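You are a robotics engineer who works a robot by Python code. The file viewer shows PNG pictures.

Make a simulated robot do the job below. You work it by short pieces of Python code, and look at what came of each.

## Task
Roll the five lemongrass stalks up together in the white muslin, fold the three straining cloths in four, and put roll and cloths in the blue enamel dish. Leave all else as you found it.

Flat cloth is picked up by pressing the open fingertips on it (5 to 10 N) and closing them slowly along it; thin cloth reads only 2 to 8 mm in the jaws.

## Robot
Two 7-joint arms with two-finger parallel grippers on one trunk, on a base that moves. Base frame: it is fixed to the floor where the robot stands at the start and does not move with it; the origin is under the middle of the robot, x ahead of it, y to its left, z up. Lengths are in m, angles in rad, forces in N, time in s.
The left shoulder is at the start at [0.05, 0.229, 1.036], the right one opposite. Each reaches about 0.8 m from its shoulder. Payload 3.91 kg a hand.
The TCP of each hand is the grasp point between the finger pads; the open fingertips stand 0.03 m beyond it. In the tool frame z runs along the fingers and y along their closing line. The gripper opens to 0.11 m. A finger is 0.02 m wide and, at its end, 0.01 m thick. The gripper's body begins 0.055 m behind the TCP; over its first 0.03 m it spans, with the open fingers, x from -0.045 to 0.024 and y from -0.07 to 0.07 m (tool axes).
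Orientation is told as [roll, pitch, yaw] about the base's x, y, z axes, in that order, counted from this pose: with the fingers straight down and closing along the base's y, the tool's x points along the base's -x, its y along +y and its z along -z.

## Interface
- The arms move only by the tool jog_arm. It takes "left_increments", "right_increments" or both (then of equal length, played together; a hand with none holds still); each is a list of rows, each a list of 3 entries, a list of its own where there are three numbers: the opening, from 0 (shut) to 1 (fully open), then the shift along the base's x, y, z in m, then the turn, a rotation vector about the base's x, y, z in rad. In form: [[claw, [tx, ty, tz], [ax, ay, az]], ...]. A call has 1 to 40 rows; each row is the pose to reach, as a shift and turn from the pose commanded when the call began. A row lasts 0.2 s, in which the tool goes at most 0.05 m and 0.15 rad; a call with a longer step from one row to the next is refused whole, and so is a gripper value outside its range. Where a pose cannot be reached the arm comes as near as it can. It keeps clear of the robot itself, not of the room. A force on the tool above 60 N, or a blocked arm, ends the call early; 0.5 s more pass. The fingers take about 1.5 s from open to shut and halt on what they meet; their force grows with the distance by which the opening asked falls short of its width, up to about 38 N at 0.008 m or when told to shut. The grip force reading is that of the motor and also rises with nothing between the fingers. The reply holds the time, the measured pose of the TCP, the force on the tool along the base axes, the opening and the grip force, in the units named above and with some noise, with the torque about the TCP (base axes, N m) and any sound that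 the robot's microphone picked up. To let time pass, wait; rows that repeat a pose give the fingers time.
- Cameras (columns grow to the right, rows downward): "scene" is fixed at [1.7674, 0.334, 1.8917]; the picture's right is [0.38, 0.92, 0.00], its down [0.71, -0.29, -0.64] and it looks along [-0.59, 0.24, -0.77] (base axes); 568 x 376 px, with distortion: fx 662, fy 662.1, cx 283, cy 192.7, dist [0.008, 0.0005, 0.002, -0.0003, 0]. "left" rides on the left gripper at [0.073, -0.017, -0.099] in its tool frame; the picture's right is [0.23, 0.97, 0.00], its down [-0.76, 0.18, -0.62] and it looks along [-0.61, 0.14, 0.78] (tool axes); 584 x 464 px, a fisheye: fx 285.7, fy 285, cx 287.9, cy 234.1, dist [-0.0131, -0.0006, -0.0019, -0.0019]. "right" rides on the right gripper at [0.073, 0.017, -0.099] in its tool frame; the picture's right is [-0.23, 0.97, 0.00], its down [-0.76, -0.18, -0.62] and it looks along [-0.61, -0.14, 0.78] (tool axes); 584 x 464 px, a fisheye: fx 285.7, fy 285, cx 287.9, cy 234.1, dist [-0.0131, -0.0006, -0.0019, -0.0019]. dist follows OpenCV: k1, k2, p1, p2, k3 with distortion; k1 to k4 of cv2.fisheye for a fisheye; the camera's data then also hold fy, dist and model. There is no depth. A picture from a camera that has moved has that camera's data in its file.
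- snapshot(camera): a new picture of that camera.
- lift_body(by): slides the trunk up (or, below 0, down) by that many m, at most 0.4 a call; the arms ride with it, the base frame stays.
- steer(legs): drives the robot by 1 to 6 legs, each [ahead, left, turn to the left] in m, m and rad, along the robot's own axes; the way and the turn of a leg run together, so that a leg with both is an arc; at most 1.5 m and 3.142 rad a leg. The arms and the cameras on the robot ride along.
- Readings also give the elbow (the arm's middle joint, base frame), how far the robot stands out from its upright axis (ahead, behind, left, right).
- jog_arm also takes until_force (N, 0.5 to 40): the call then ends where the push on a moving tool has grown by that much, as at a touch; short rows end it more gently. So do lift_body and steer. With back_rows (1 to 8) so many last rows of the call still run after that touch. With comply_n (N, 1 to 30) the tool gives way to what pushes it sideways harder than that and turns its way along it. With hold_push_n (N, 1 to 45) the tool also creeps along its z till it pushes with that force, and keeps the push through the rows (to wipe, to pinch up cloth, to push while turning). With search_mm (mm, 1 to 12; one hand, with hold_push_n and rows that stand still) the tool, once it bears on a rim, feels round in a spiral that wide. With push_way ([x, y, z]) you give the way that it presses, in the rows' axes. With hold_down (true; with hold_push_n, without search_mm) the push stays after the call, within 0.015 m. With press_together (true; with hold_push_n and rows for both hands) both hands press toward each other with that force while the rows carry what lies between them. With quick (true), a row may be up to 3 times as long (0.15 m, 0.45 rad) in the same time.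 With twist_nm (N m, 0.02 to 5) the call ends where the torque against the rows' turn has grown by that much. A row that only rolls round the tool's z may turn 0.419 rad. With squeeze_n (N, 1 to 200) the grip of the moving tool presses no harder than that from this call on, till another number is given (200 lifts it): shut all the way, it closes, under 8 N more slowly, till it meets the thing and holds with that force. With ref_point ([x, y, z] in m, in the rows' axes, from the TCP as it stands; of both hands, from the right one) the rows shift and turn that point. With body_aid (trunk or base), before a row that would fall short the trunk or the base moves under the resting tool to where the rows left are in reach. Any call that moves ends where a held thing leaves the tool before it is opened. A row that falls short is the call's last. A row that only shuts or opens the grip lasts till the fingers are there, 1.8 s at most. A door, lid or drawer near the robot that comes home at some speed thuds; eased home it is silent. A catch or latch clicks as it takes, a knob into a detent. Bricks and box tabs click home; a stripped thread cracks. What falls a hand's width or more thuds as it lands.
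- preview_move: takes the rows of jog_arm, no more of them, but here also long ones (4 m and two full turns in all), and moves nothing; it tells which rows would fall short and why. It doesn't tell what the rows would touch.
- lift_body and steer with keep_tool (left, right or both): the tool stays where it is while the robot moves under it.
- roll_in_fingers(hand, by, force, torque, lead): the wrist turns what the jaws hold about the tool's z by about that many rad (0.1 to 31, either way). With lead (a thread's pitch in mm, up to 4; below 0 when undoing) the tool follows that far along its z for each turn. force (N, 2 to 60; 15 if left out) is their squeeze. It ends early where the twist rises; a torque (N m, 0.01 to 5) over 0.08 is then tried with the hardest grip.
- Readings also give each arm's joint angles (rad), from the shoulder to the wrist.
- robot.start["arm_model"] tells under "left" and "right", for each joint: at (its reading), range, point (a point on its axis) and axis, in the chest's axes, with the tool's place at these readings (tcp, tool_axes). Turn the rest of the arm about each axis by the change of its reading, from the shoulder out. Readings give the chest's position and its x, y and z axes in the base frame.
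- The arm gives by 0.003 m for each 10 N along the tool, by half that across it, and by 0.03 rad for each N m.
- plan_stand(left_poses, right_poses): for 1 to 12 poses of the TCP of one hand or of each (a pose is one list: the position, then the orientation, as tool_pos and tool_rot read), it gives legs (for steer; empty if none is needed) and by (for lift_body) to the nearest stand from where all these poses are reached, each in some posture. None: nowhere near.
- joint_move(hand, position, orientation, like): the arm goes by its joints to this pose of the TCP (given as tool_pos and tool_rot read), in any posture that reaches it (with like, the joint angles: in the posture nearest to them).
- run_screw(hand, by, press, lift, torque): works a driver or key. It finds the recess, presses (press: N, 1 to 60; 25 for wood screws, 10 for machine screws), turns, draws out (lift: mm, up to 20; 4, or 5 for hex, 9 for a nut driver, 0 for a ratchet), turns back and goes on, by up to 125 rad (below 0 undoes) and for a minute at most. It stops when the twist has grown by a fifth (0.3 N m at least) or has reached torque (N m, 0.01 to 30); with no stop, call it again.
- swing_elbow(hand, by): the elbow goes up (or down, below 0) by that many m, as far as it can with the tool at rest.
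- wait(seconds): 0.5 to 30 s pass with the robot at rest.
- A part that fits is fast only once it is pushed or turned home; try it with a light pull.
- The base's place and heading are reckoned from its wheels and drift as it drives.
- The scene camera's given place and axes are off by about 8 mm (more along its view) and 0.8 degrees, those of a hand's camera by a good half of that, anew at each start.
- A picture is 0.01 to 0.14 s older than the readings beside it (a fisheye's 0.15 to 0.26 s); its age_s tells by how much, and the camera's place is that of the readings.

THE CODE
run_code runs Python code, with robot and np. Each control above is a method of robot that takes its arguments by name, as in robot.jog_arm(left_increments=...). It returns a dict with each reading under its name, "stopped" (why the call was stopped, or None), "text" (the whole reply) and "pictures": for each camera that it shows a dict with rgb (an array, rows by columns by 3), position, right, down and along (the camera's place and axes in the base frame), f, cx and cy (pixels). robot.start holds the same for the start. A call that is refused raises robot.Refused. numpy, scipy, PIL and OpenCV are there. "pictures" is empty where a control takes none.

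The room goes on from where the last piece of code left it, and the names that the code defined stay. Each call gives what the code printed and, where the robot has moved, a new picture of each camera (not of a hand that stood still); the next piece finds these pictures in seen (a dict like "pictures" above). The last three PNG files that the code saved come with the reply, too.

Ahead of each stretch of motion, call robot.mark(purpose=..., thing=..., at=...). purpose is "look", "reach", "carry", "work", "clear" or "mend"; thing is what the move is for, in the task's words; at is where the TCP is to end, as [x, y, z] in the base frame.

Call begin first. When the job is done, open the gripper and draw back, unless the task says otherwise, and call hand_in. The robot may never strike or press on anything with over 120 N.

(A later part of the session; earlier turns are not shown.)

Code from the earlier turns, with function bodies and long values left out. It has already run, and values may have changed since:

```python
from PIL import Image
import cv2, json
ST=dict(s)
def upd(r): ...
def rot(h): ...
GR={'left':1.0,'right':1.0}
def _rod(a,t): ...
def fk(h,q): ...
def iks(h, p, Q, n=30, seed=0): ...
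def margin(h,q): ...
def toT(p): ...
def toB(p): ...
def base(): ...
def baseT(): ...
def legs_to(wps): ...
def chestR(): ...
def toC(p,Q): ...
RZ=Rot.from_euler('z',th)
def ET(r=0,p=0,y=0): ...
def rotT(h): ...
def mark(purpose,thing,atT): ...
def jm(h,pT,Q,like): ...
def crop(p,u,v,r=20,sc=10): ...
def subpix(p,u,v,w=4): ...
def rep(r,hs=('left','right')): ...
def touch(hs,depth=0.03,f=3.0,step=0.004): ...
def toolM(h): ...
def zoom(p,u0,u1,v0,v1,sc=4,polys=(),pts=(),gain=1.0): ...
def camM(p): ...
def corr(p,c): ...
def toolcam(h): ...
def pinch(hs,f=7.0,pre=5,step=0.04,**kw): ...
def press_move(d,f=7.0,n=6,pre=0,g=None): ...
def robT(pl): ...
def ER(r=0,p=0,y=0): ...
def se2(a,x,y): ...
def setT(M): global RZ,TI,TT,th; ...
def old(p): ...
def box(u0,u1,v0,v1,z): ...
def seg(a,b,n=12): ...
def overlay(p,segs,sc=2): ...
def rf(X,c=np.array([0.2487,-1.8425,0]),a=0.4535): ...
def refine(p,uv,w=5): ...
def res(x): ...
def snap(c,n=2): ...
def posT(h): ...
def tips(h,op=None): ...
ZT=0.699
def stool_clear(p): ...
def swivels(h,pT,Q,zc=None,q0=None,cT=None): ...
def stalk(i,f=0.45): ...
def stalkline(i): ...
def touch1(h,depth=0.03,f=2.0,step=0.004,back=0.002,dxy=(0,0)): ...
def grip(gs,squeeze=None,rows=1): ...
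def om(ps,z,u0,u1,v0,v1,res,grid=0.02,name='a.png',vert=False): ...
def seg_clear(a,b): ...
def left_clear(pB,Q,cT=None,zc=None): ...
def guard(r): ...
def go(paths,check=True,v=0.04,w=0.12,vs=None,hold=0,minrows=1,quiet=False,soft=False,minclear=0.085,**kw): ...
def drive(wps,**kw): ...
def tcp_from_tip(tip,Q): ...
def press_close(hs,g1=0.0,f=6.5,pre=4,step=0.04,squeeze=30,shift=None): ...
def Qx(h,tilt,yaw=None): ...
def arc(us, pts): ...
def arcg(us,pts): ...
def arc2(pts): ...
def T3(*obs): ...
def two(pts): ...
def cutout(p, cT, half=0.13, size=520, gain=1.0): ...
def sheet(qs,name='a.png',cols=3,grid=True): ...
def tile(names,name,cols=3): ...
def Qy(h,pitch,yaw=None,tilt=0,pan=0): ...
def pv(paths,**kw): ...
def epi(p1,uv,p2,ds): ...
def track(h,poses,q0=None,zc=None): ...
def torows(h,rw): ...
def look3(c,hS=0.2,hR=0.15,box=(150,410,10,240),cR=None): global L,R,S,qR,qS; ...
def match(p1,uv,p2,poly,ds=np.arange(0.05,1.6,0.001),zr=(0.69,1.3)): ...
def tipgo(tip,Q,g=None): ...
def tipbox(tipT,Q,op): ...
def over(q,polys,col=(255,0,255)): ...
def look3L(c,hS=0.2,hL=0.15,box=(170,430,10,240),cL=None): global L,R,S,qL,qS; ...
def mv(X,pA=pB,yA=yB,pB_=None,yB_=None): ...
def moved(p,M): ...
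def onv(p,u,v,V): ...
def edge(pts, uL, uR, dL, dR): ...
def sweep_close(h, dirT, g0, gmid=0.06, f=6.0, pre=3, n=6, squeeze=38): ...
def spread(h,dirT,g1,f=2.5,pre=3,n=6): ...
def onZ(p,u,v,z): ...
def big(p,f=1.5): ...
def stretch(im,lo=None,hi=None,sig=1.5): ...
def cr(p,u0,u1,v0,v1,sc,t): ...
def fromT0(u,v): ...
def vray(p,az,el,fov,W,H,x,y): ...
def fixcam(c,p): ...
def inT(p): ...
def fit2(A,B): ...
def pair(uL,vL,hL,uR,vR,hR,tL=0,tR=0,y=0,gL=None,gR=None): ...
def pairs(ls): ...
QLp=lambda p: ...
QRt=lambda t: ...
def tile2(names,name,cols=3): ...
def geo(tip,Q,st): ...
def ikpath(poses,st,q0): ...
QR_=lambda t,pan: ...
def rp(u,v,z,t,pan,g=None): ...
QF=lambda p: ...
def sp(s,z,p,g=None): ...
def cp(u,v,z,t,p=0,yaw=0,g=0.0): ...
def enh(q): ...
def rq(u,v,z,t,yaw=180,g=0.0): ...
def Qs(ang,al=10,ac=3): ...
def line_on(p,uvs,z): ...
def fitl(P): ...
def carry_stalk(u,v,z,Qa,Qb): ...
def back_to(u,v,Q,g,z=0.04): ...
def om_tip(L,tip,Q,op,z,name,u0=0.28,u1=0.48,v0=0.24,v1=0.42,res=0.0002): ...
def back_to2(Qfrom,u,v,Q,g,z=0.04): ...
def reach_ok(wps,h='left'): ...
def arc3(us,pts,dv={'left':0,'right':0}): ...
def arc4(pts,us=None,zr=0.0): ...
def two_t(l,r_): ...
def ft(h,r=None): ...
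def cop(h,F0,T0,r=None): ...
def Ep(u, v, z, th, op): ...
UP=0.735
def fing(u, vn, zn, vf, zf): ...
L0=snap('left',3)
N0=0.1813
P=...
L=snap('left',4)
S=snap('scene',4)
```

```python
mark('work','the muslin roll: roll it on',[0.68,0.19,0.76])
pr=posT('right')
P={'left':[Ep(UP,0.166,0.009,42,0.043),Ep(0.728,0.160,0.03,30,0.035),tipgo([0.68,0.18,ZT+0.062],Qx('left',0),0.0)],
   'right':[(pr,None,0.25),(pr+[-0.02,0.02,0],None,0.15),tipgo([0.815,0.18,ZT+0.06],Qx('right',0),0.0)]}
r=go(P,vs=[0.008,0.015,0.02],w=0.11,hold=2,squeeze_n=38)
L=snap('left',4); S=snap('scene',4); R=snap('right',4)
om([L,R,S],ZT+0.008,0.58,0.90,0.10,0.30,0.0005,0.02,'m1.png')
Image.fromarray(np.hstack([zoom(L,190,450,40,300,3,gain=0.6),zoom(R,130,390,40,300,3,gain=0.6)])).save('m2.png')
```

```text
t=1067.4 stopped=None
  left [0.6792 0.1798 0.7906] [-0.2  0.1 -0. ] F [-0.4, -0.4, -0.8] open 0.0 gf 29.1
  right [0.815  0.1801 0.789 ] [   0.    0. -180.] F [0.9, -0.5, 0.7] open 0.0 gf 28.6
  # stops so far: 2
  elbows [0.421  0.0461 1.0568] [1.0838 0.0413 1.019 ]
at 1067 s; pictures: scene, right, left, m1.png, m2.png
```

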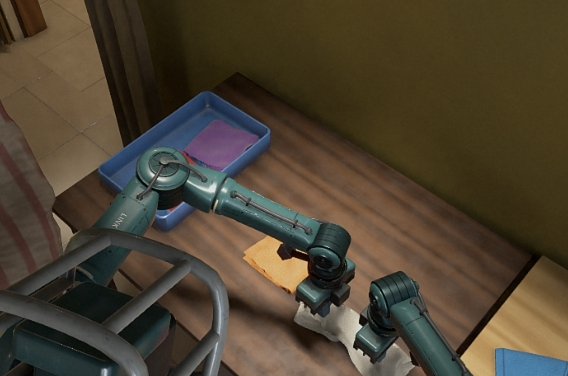

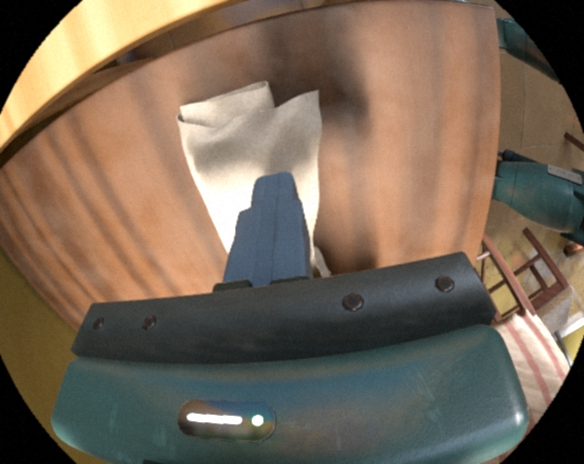

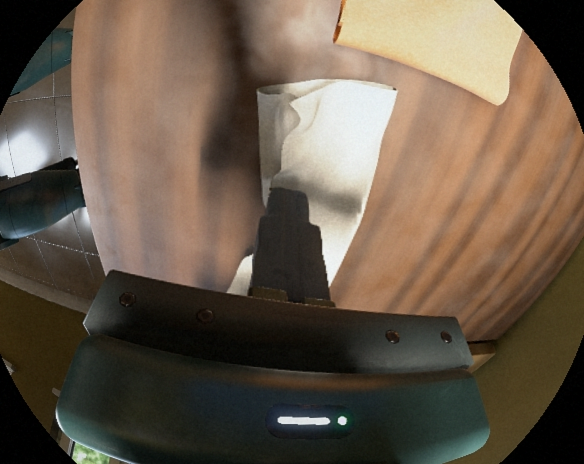

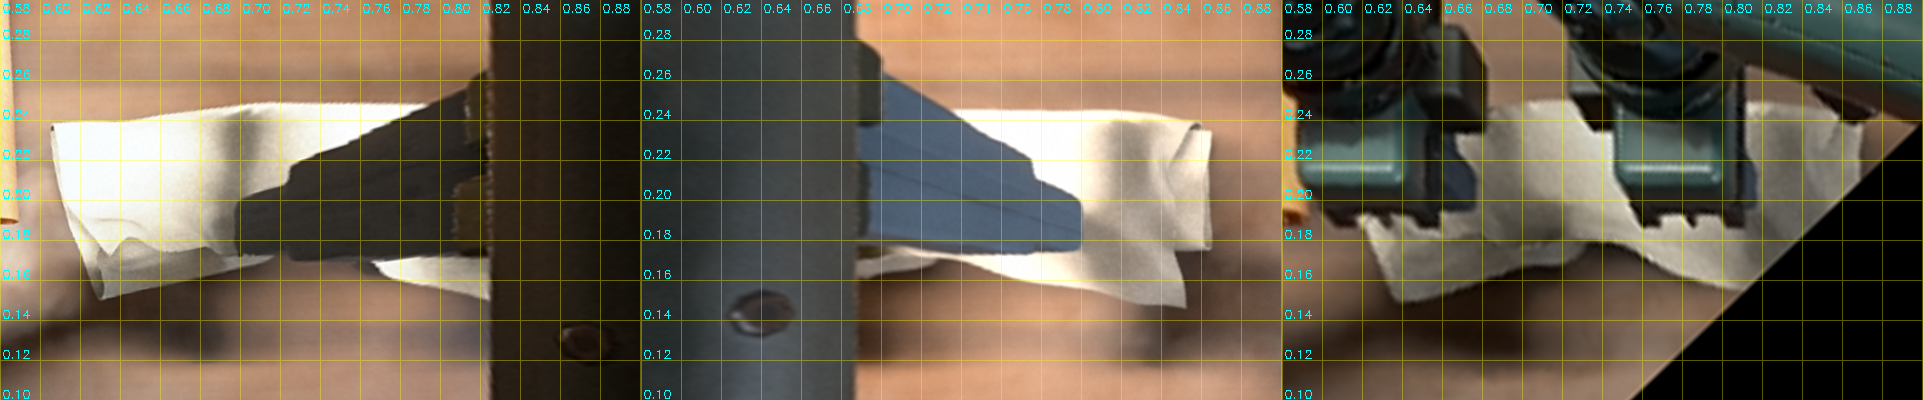

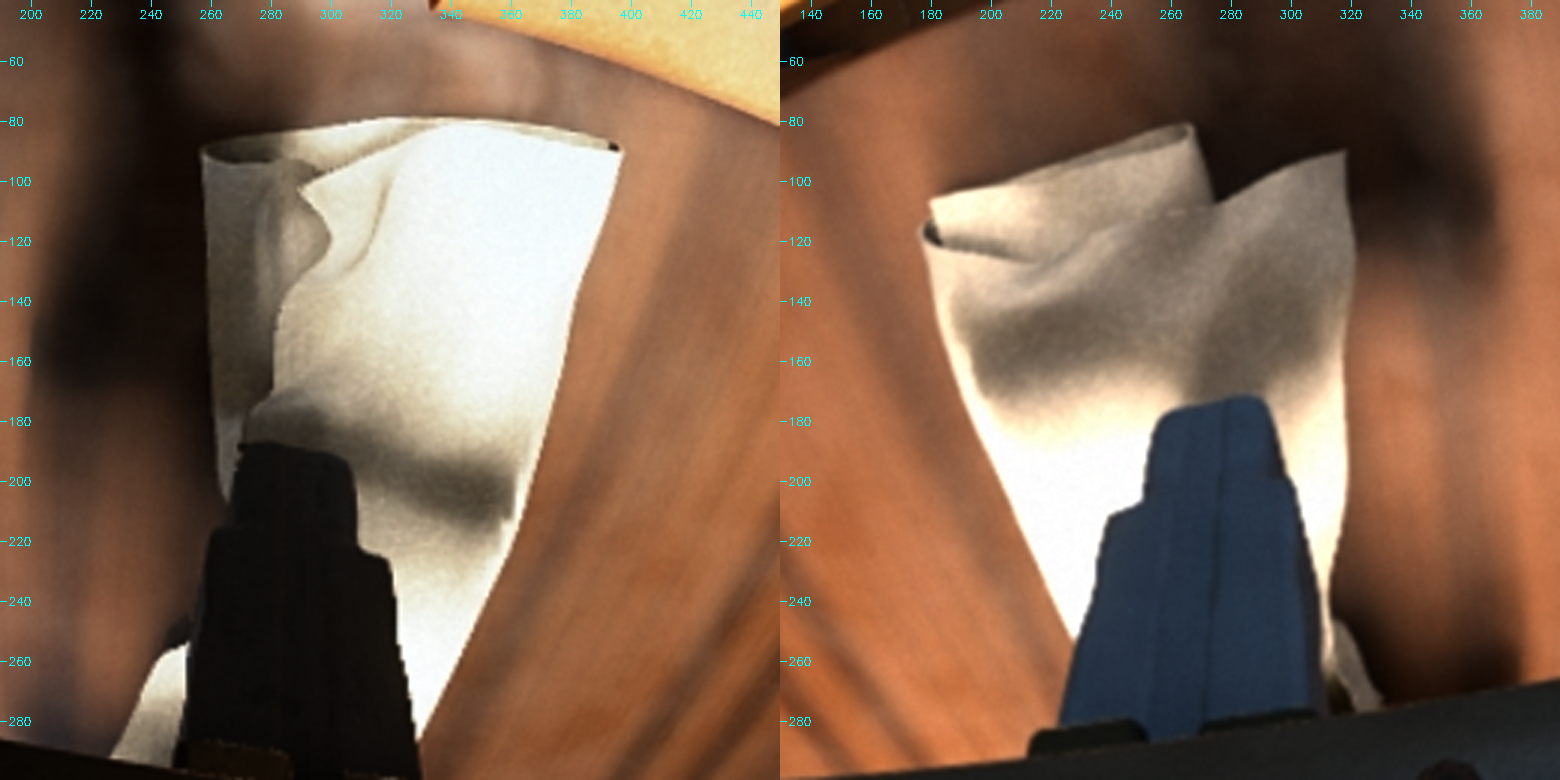

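```python
r=go(two_t([(0.685,0.188,0.031,0,0.0)],[(0.802,0.189,0.029,0,0.0)]),v=0.012,hold=1,soft=True)
d=RZ.apply([0,0.056,0]); n=16
rows=[[0.0,[0,0,0],[0,0,0]]]*6+[[0.0,[float(z) for z in d*(i+1)/n],[0,0,0]] for i in range(n)]
r=upd(robot.jog_arm(left_increments=rows,right_increments=rows,hold_push_n=2.5)); rep(r,['left','right'])
L=snap('left',4); S=snap('scene',4); R=snap('right',4)
om([L,R,S],ZT+0.008,0.58,0.90,0.13,0.33,0.0005,0.02,'m1.png')
Image.fromarray(np.hstack([zoom(L,160,420,20,280,3,gain=0.6),zoom(R,150,410,20,280,3,gain=0.6)])).save('m2.png')
```

```text
t=1068.6 stopped=None
  left [0.6855 0.1879 0.7598] [-0.2  0.1 -0. ] F [-0.6, -0.3, -1.1] open 0.0 gf 29.2
  right [0.8021 0.1892 0.7581] [   0.     0.1 -180. ] F [1.2, -0.3, 0.4] open 0.0 gf 28.7
  # stops so far: 2
  elbows [0.435  0.0498 1.038 ] [1.0662 0.044  1.0021]
t=1073.8 stopped=None
  left [0.6854 0.2441 0.7469] [-0.2  0.2 -0. ] F [-0.1, -2.0, 2.4] open 0.0 gf 30.2
  right [0.8023 0.2443 0.7481] [  0.    0.2 179.9] F [1.7, -0.7, 2.6] open 0.0 gf 28.4
  # stops so far: 2
at 1074 s; pictures: scene, right, left, m1.png, m2.png
```

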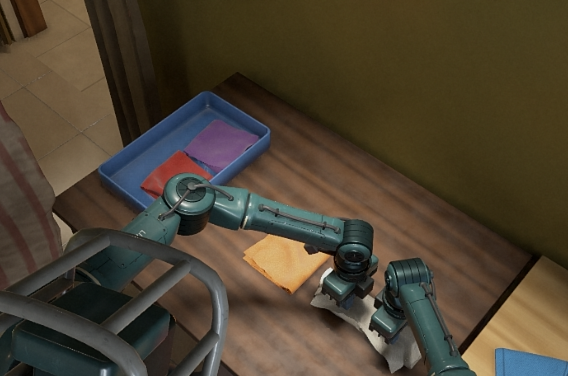

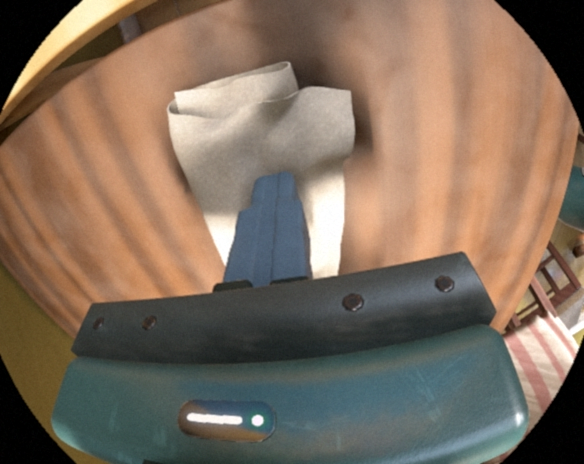

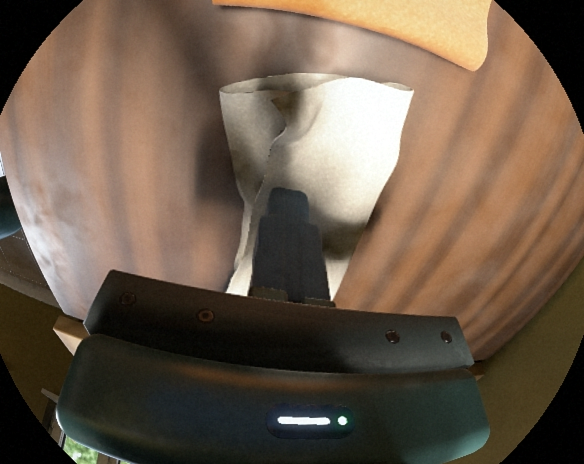

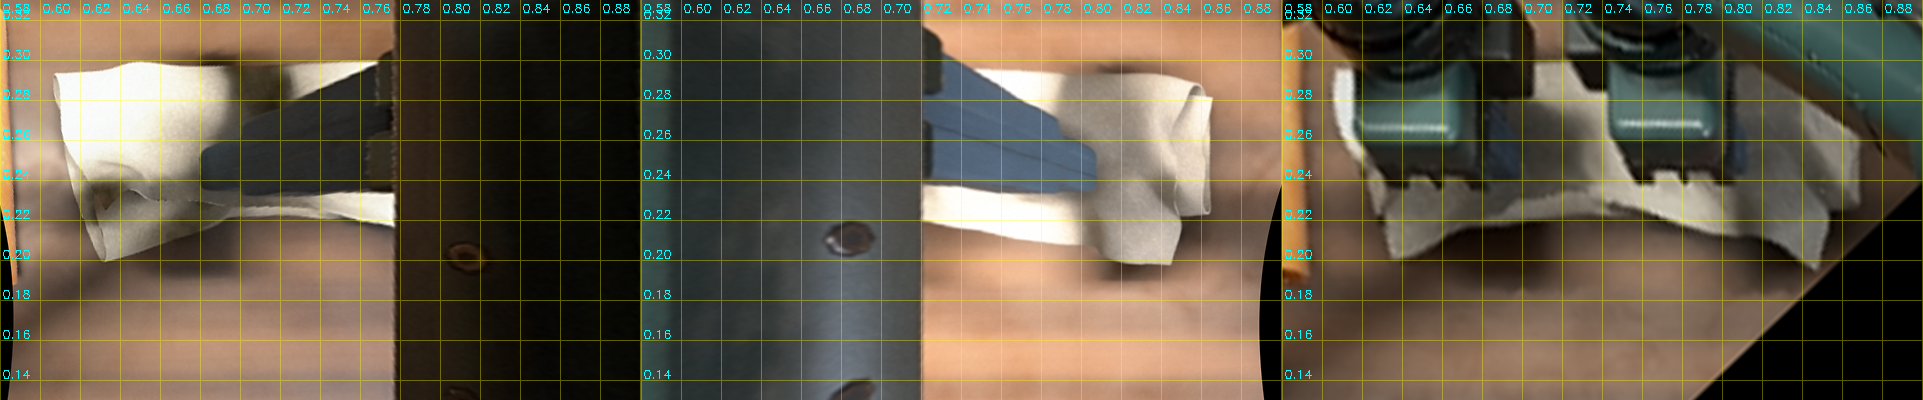

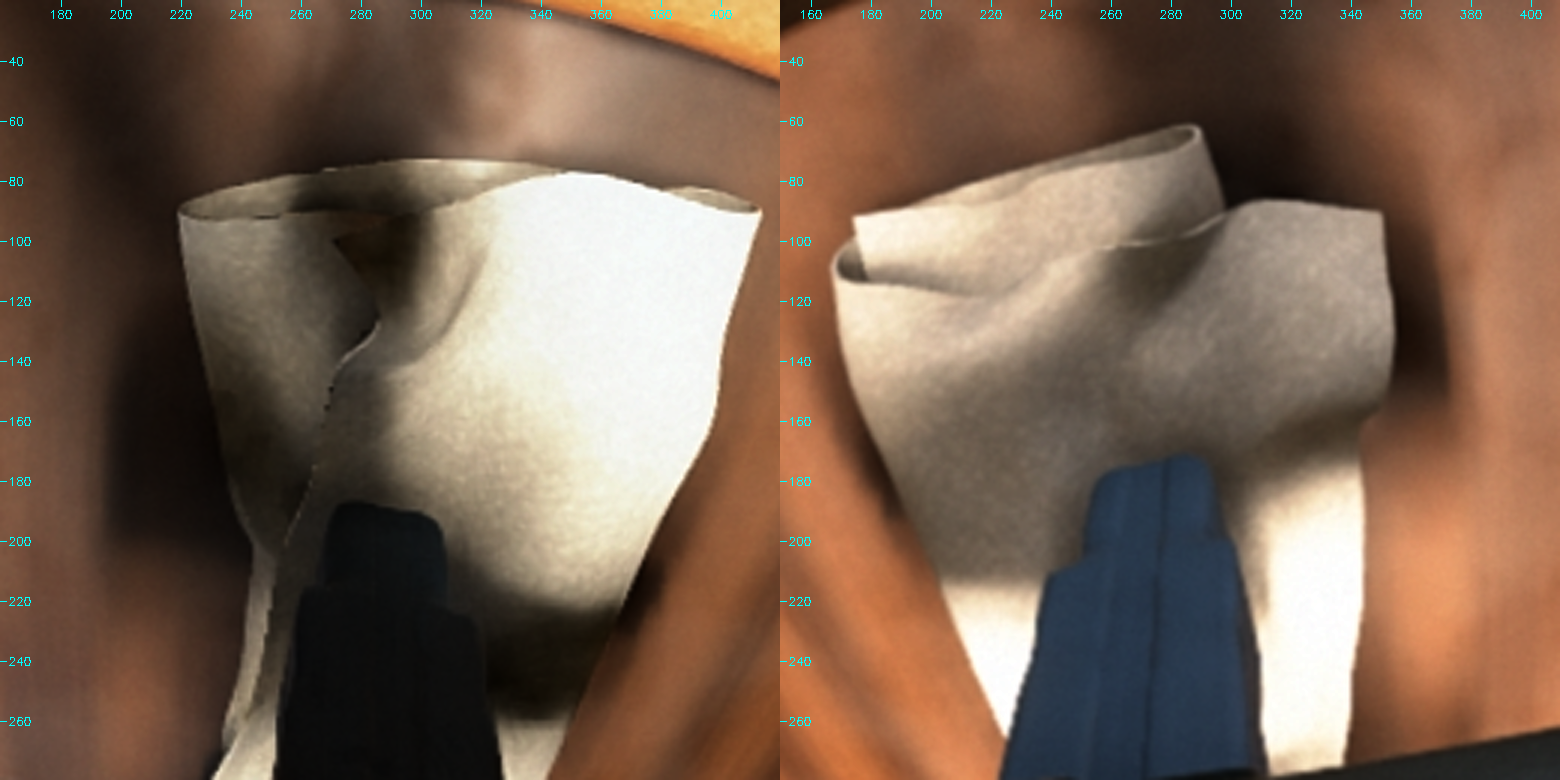

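```python
mark('reach','the muslin roll',[0.737,0.26,0.735])
UP=0.737
P={'left':[tipgo([0.686,0.244,ZT+0.046],Qx('left',0),0.05),fing(0.72,0.222,0.048,0.295,0.048),fing(UP,0.208,0.04,0.310,0.04)],
   'right':[tipgo([0.806,0.243,ZT+0.05],Qx('right',0),0.0),tipgo([0.86,0.215,ZT+0.075],Qx('right',0),0.2),tipgo([0.90,0.19,ZT+0.085],Qx('right',0),0.3)]}
r=go(P,vs=[0.014,0.012,0.012],hold=2)
L=snap('left',4); S=snap('scene',4); R=snap('right',4)
om([L,R,S],ZT+0.008,0.58,0.90,0.15,0.35,0.0005,0.02,'m1.png')
```

```text
t=1076.9 stopped=None
  left [0.7371 0.2589 0.7732] [-0.1  0.  -0. ] F [-0.3, -0.1, -0.9] open 0.1022 gf 0.0
  right [0.9    0.1906 0.8136] [  0.    0.  179.9] F [1.0, -0.1, 0.6] open 0.0314 gf 0.1
  # stops so far: 2
  elbows [0.519  0.0602 1.0228] [1.1459 0.0111 1.029 ]
at 1077 s; pictures: scene, right, left, m1.png
```

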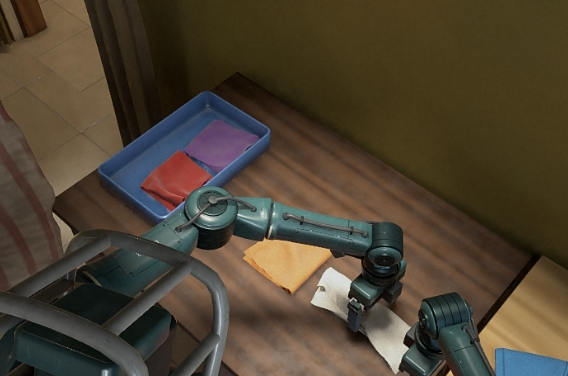

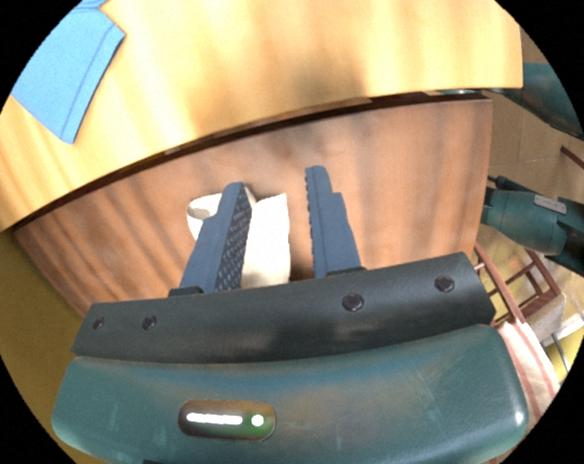

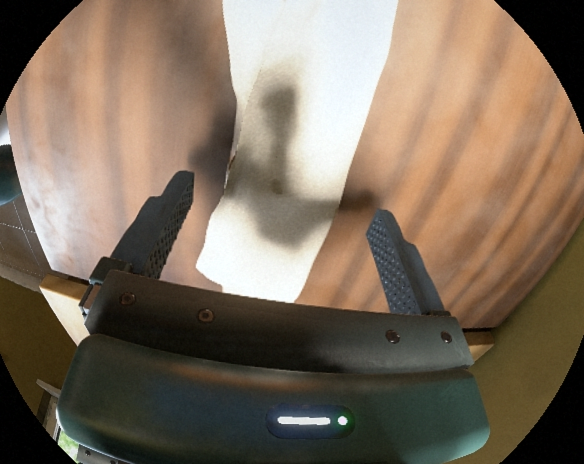

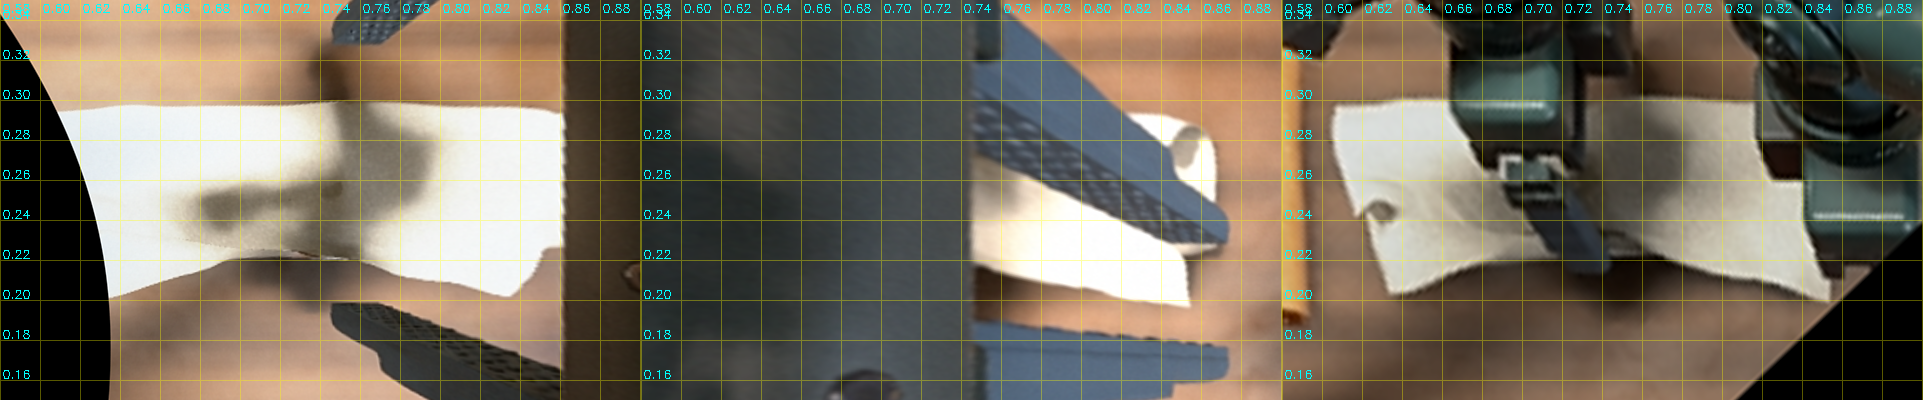

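```python
r=go({'left':[fing(UP,0.210,0.0005,0.309,0.0005)]},v=0.011,hold=1,soft=True)
mark('work','the muslin roll: grip it round',[UP,0.258,0.734])
r=go({'left':[fing(UP,0.238,0.0005,0.278,0.0005)]},v=0.001,minrows=10,hold=3,soft=True,squeeze_n=12)
L=snap('left',4); S=snap('scene',4)
Image.fromarray(np.hstack([zoom(L,170,410,20,300,3,gain=0.7),zoom(S,300,440,240,376,7,gain=0.8)[:840]])).save('m1.png')
```

```text
t=1078.3 stopped=None
  left [0.7367 0.2596 0.7338] [ 0.2 -0.3 -0. ] F [-0.2, -0.5, -0.5] open 0.0991 gf 0.0
  # stops so far: 2
  elbows [0.5265 0.0586 1.004 ] [1.1459 0.0111 1.029 ]
t=1088.6 stopped=stopped in row 13 (left hand): the held thing left the tool; the commanded pose is now the measured one
  left [0.7369 0.2582 0.7342] [ 0.1  0.1 -0. ] F [-0.3, -0.4, -0.6] open 0.0305 gf 1.5
  # stops so far: 2
  # stopped in row 13 (left hand): the held thing left the tool; the commanded pose is now the measured one
  elbows [0.5275 0.0582 1.0049] [1.1459 0.0111 1.029 ]
at 1089 s; pictures: scene, left, m1.png
```

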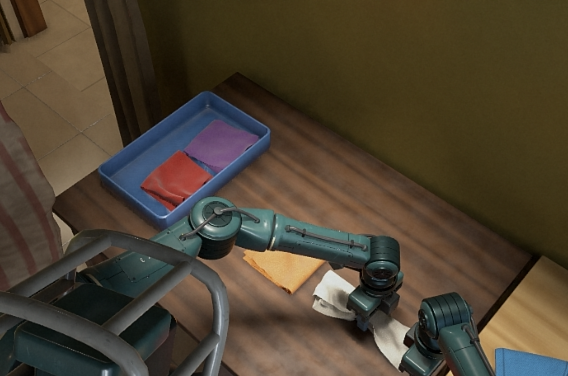

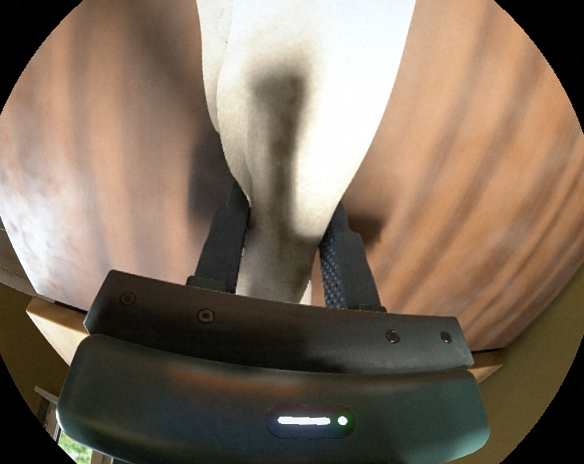

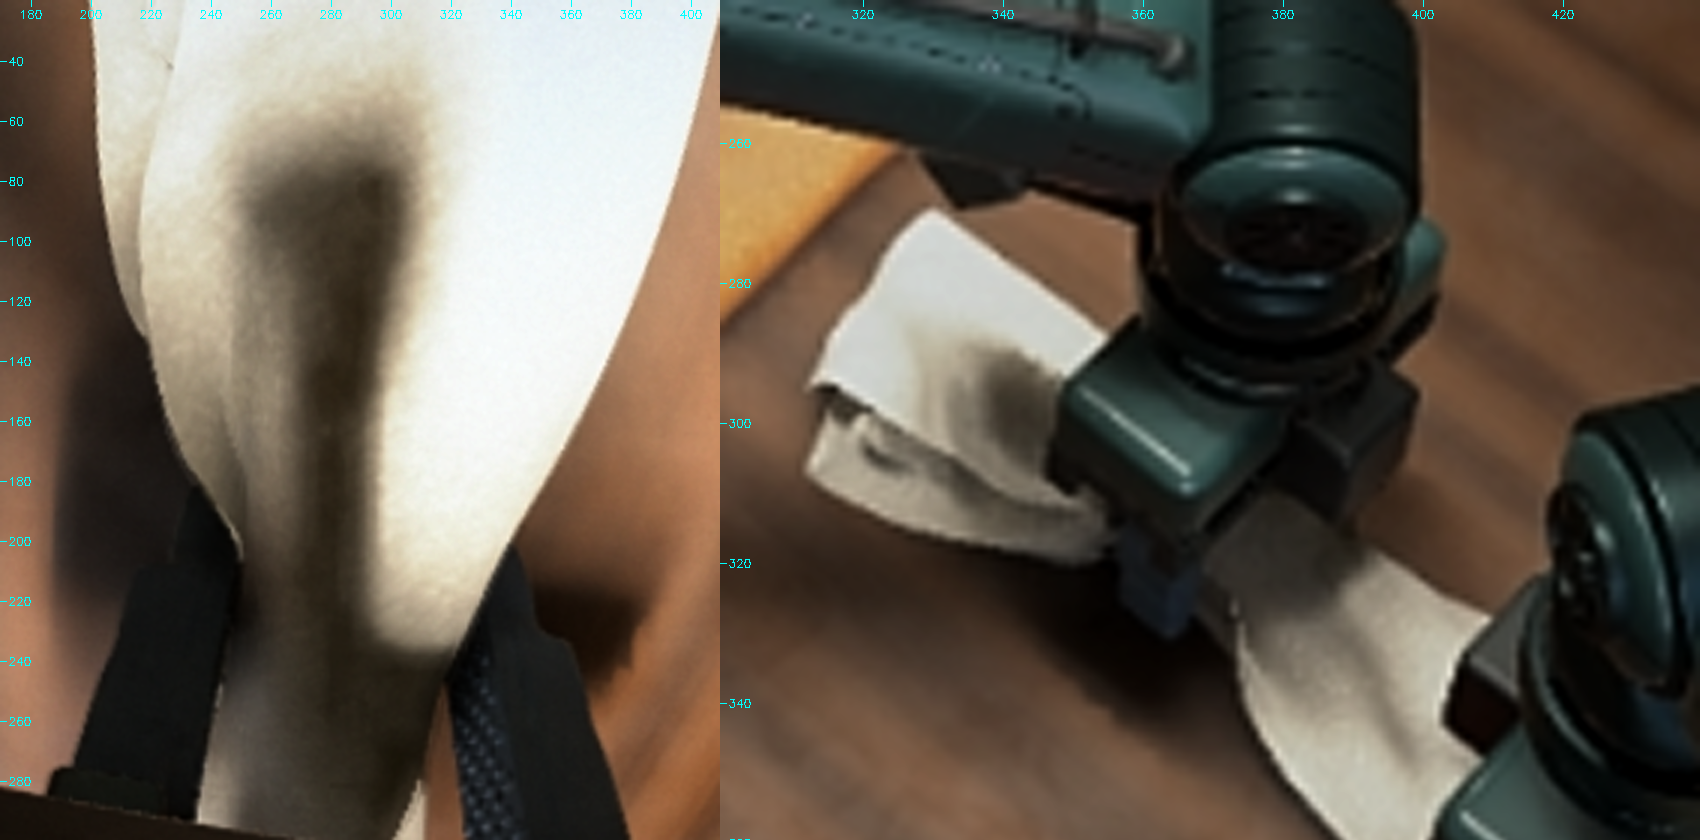

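```python
GR['left']=0.0305/0.11
r=upd(robot.jog_arm(left_increments=[[0.15,[0,0,0],[0,0,0]]]*3,squeeze_n=12)); GR['left']=0.15; rep(r,['left'])
L=snap('left',4); S=snap('scene',4)
Image.fromarray(np.hstack([zoom(L,170,410,20,300,3,gain=0.9),zoom(S,300,440,240,376,7,gain=0.8)[:840]])).save('m1.png')
```

```text
t=1091.4 stopped=None
  left [0.737  0.2581 0.7353] [ 0.1  0.1 -0. ] F [-0.7, -0.9, 1.5] open 0.0252 gf 9.5
  # stops so far: 2
at 1092 s; pictures: scene, left, m1.png
```

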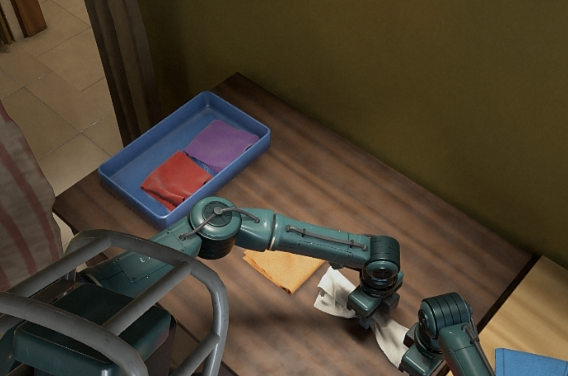

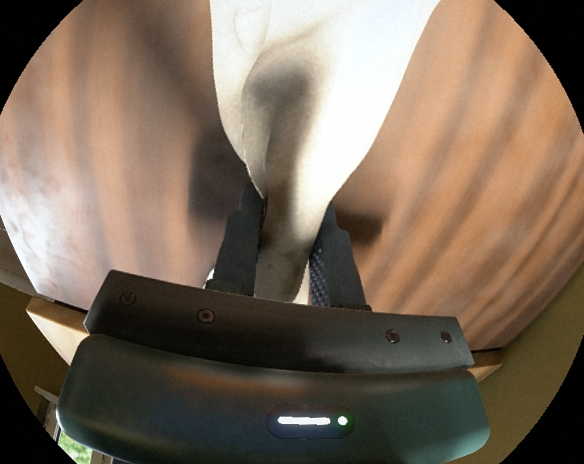

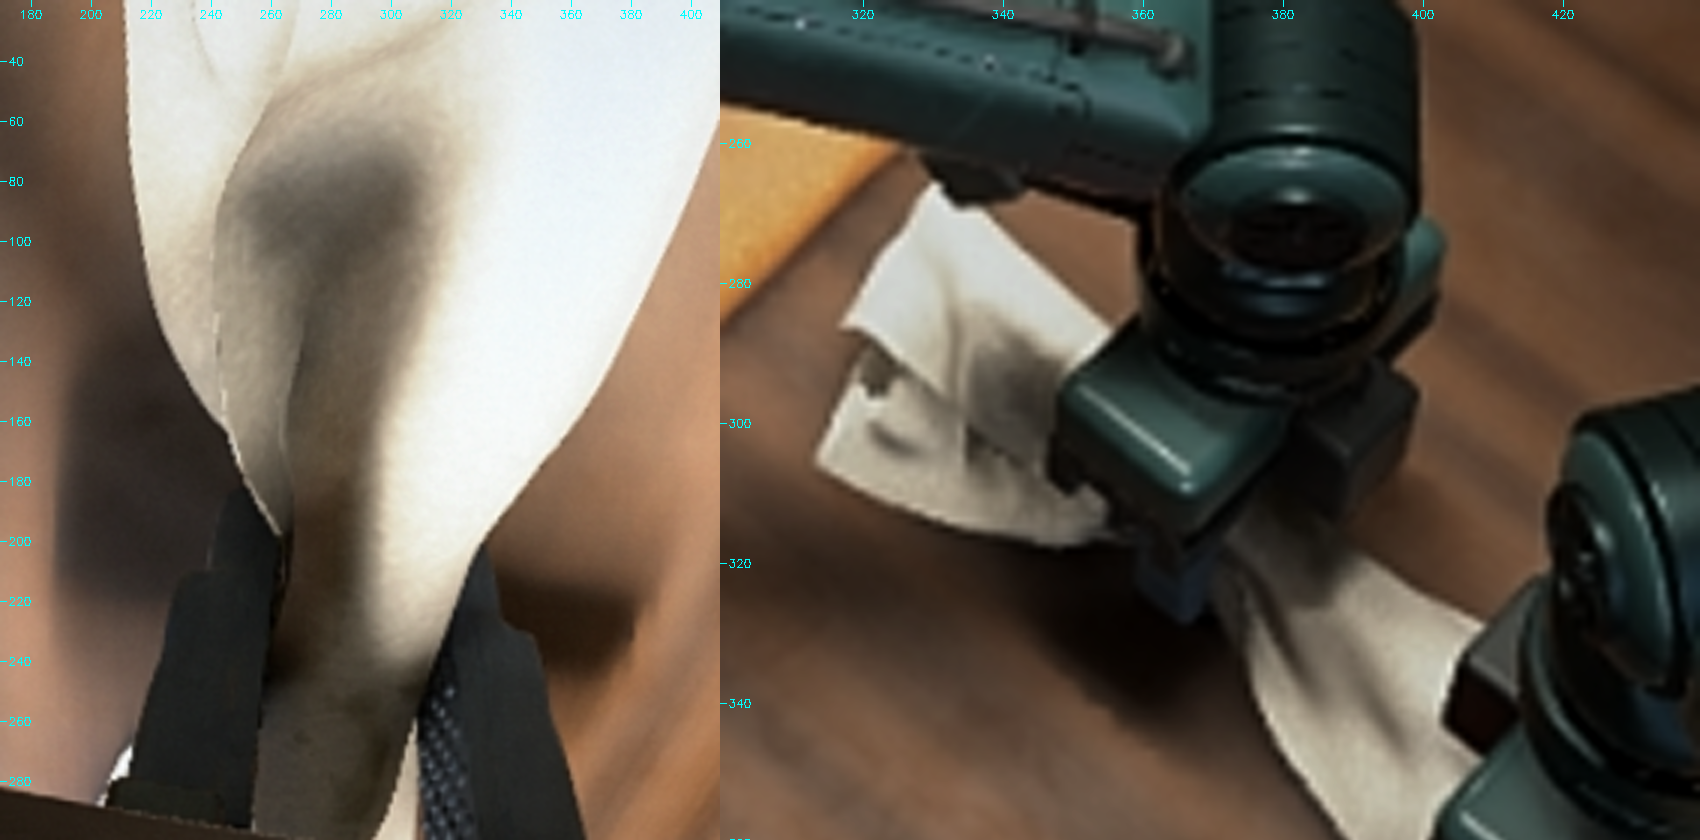

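```python
mark('carry','the muslin roll',[0.737,0.258,0.75])
def up_slow(dz,n,g=0.0,hold=1):
    rows=[[g,[0,0,dz*(i+1)/n],[0,0,0]] for i in range(n)]+[[g,[0,0,dz],[0,0,0]]]*hold
    r=upd(robot.jog_arm(left_increments=rows)); GR['left']=g; rep(r,['left']); print('   T',ft('left')[1].round(3),r.get('left_mean force')); return r
for k in range(3):
    r=up_slow(0.004,3)
    if r['stopped'] or r['left_opening']<0.008: break
L=snap('left',2); S=snap('scene',3)
Image.fromarray(np.hstack([zoom(L,170,410,20,300,3,gain=0.9),zoom(S,300,440,240,376,7,gain=0.8)[:840]])).save('m1.png')
```

```text
t=1092.4 stopped=None
  left [0.7371 0.2579 0.7379] [ 0.1  0.1 -0. ] F [-0.5, -0.1, -1.6] open 0.0249 gf 9.8
  # stops so far: 2
   T [-0.033 -0.063  0.03 ] None
t=1094.0 stopped=None
  left [0.7366 0.2584 0.7422] [ 0.1  0.1 -0. ] F [-0.4, -0.2, -1.8] open 0.0232 gf 11.0
  # stops so far: 2
   T [-0.023 -0.082  0.04 ] None
t=1095.3 stopped=None
  left [0.7363 0.2581 0.7464] [ 0.   0.1 -0. ] F [-0.6, -0.2, -1.8] open 0.0227 gf 10.2
  # stops so far: 2
   T [-0.045 -0.079  0.04 ] None
at 1095 s; pictures: scene, left, m1.png
```

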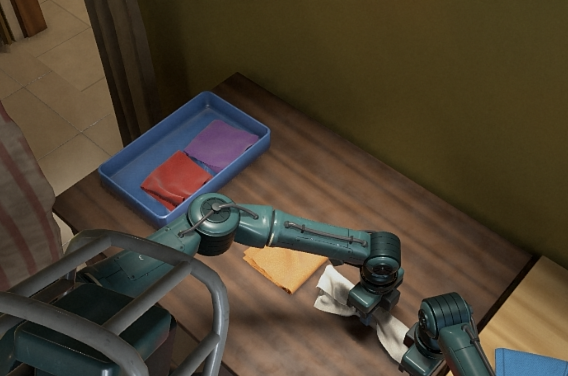

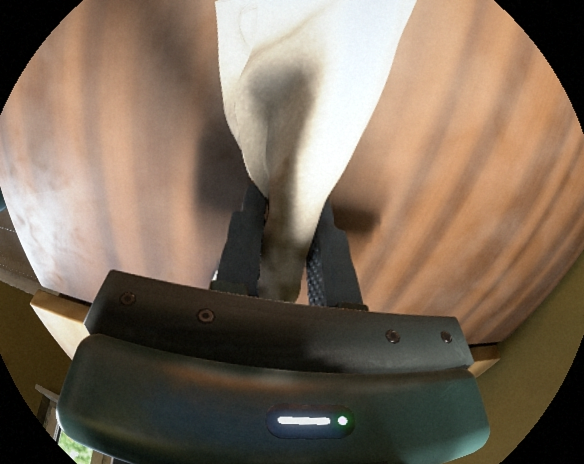

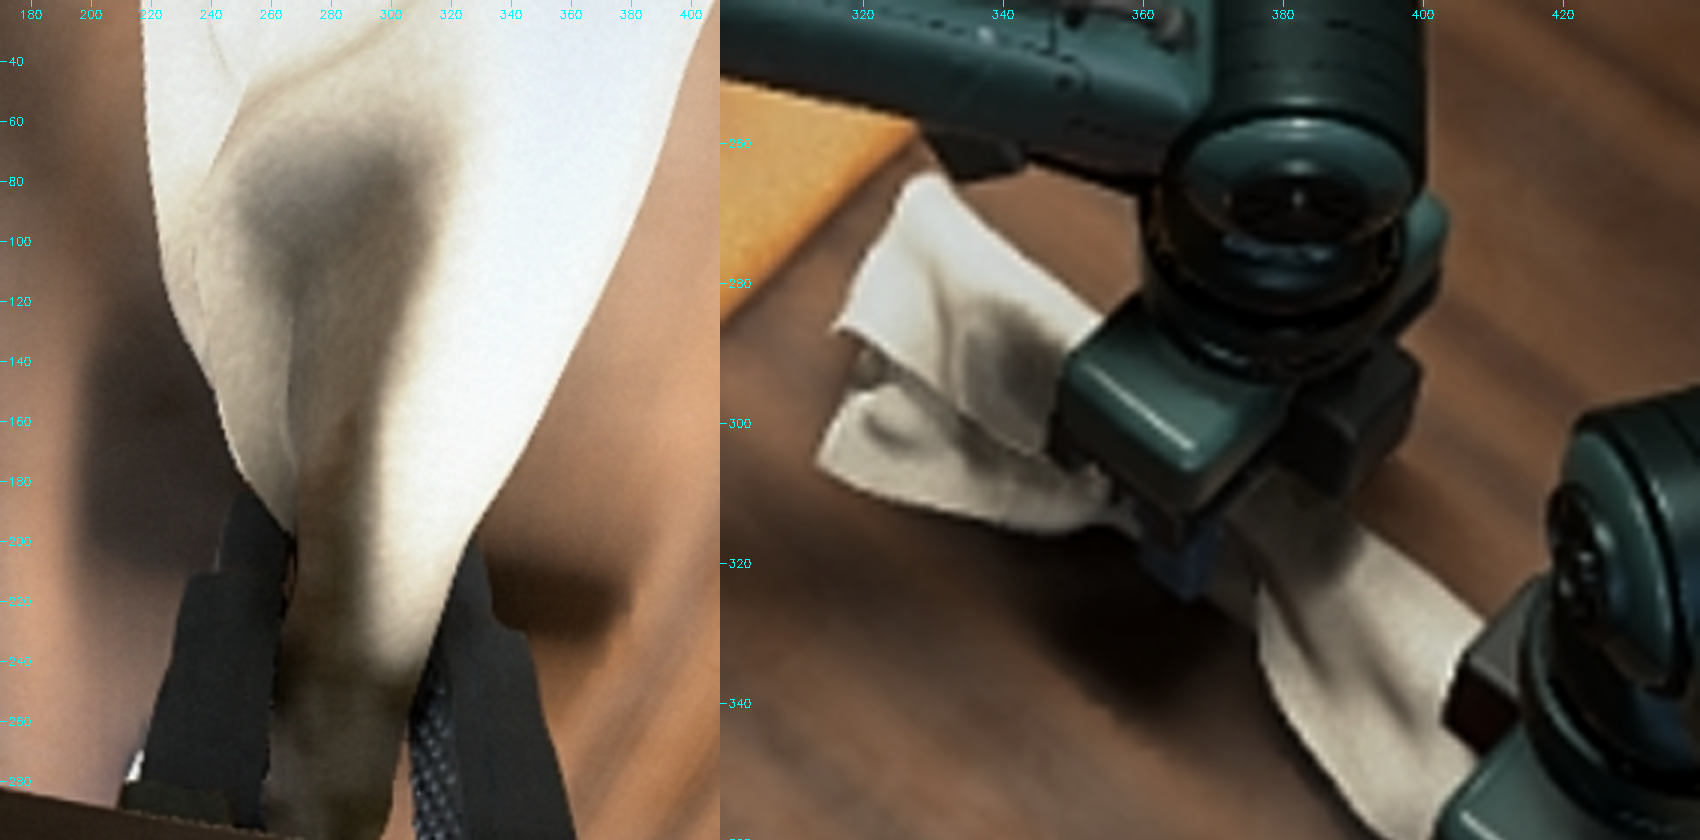

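```python
for k in range(3):
    r=upd(robot.wait(seconds=1.0)); print(r['clock'],r['left_opening'],r['left_finger_force'],r['left_mean force'],r['left_torque'])
L2=snap('left',2); S2=snap('scene',3)
Image.fromarray(np.hstack([zoom(L2,170,410,20,300,3,gain=0.9),zoom(S2,300,440,240,376,7,gain=0.8)[:840]])).save('m1.png')
```

```text
1096.3 0.0221 11.2 [-0.58, -0.18, -1.52] [0.01, -0.08, 0.04]
1097.3 0.0221 10.9 [-0.71, -0.14, -1.05] [0.02, -0.08, 0.04]
1098.4 0.0221 11.0 [-0.73, -0.11, -0.98] [0.01, -0.08, 0.04]
at 1098 s; pictures: scene, m1.png
```

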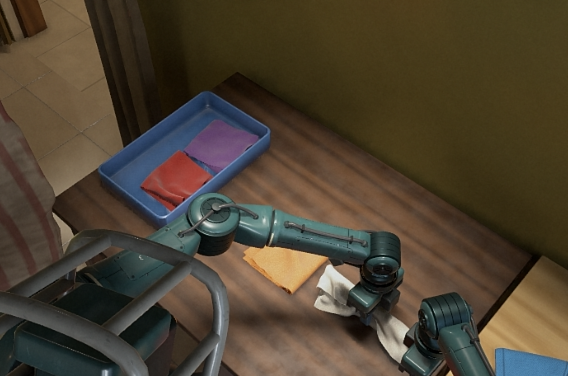

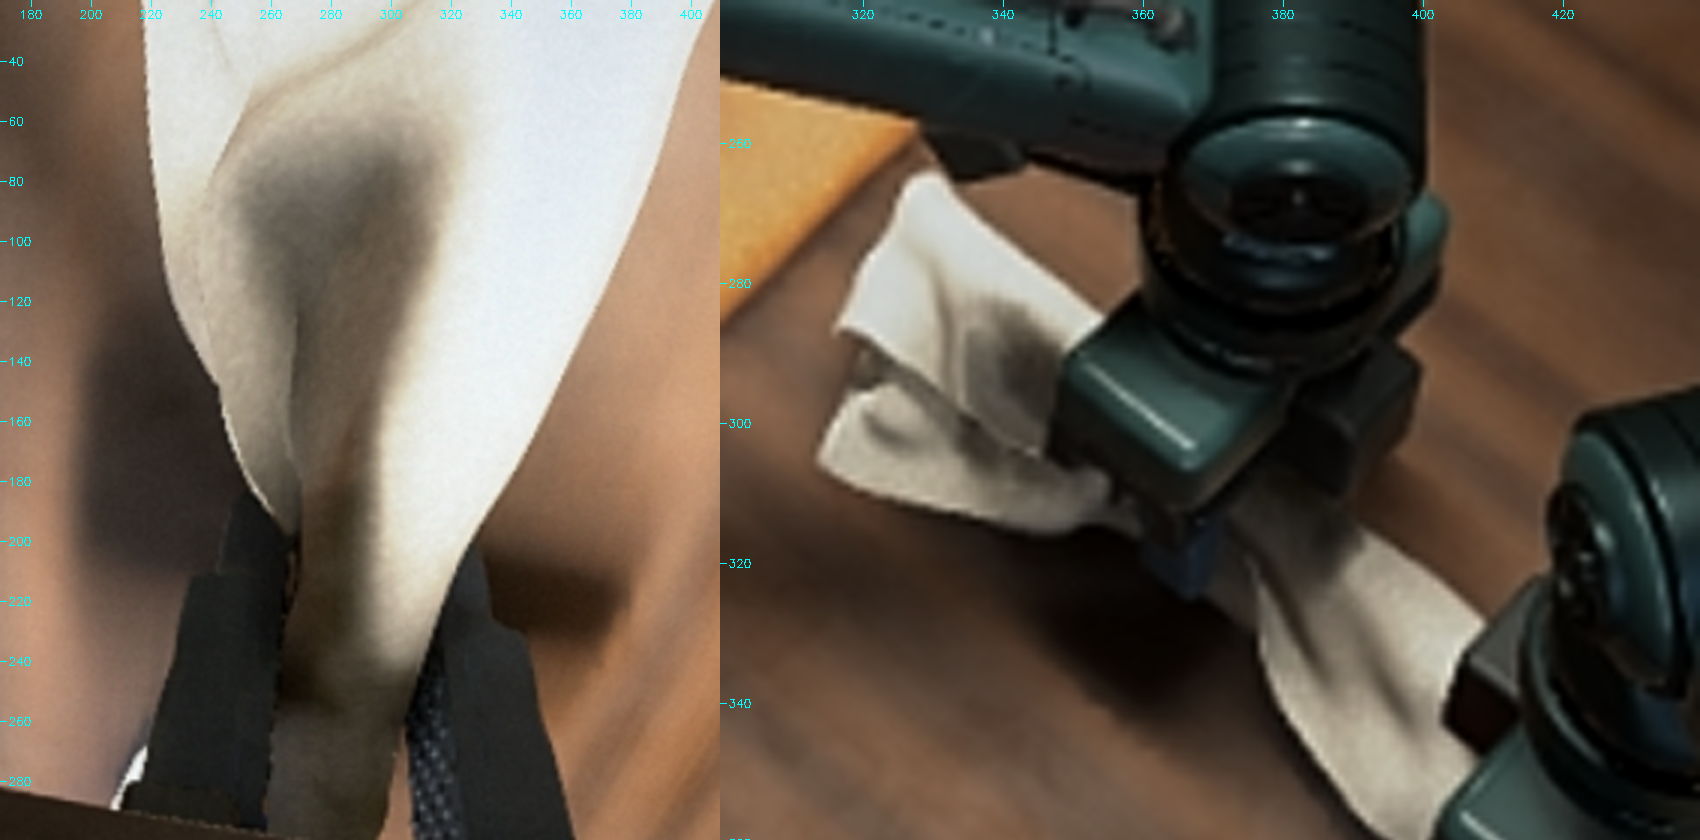

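```python
import inspect, linecache
S=snap('scene'); L=snap('left'); Rr=snap('right')
Image.fromarray(cv2.resize(S['rgb'],None,fx=2.5,fy=2.5,interpolation=cv2.INTER_CUBIC)).save('m1.png')
Image.fromarray(np.hstack([cv2.resize(L['rgb'],None,fx=1.6,fy=1.6,interpolation=cv2.INTER_CUBIC),cv2.resize(Rr['rgb'],None,fx=1.6,fy=1.6,interpolation=cv2.INTER_CUBIC)])).save('m2.png')
print(ST['text'])
```

```text
clock: 0.0
left_tool_pos: [0.3894, 0.4274, 0.8849]
left_tool_rot: [-0.004, -0.005, 0.0]
left_ft_force: [0.0, 0.0, 0.0]
left_torque: [0.0, 0.0, 0.0]
left_opening: 0.11
left_finger_force: 0.0
left_joint angles: [2.251, -0.204, 2.197, 1.869, -2.168, -1.03, -1.276]
left_elbow: [0.2959, 0.1821, 1.2199]
right_tool_pos: [0.4971, 0.0302, 0.9055]
right_tool_rot: [-0.01, 0.0, 0.0]
right_ft_force: [0.0, 0.0, 0.0]
right_torque: [0.0, 0.0, 0.0]
right_opening: 0.11
right_finger_force: 0.0
right_joint angles: [1.632, 0.077, -1.463, 1.232, -1.555, 1.705, -1.981]
right_elbow: [0.3599, -0.2329, 1.0569]
trunk travel left (down, up): [-0.256, 0.247]
robot x, y, heading: [-0.0023, -0.0026, -0.002]
stands out: [0.54, 0.3, 0.5, 0.3]
chest position: [-0.0001, -0.0, 1.036]
chest axes: [[1.0, 0.0, 0.0], [0.0, 1.0, 0.0], [0.0, 0.0, 1.0]]
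at 1098 s; pictures: m1.png, m2.png
```

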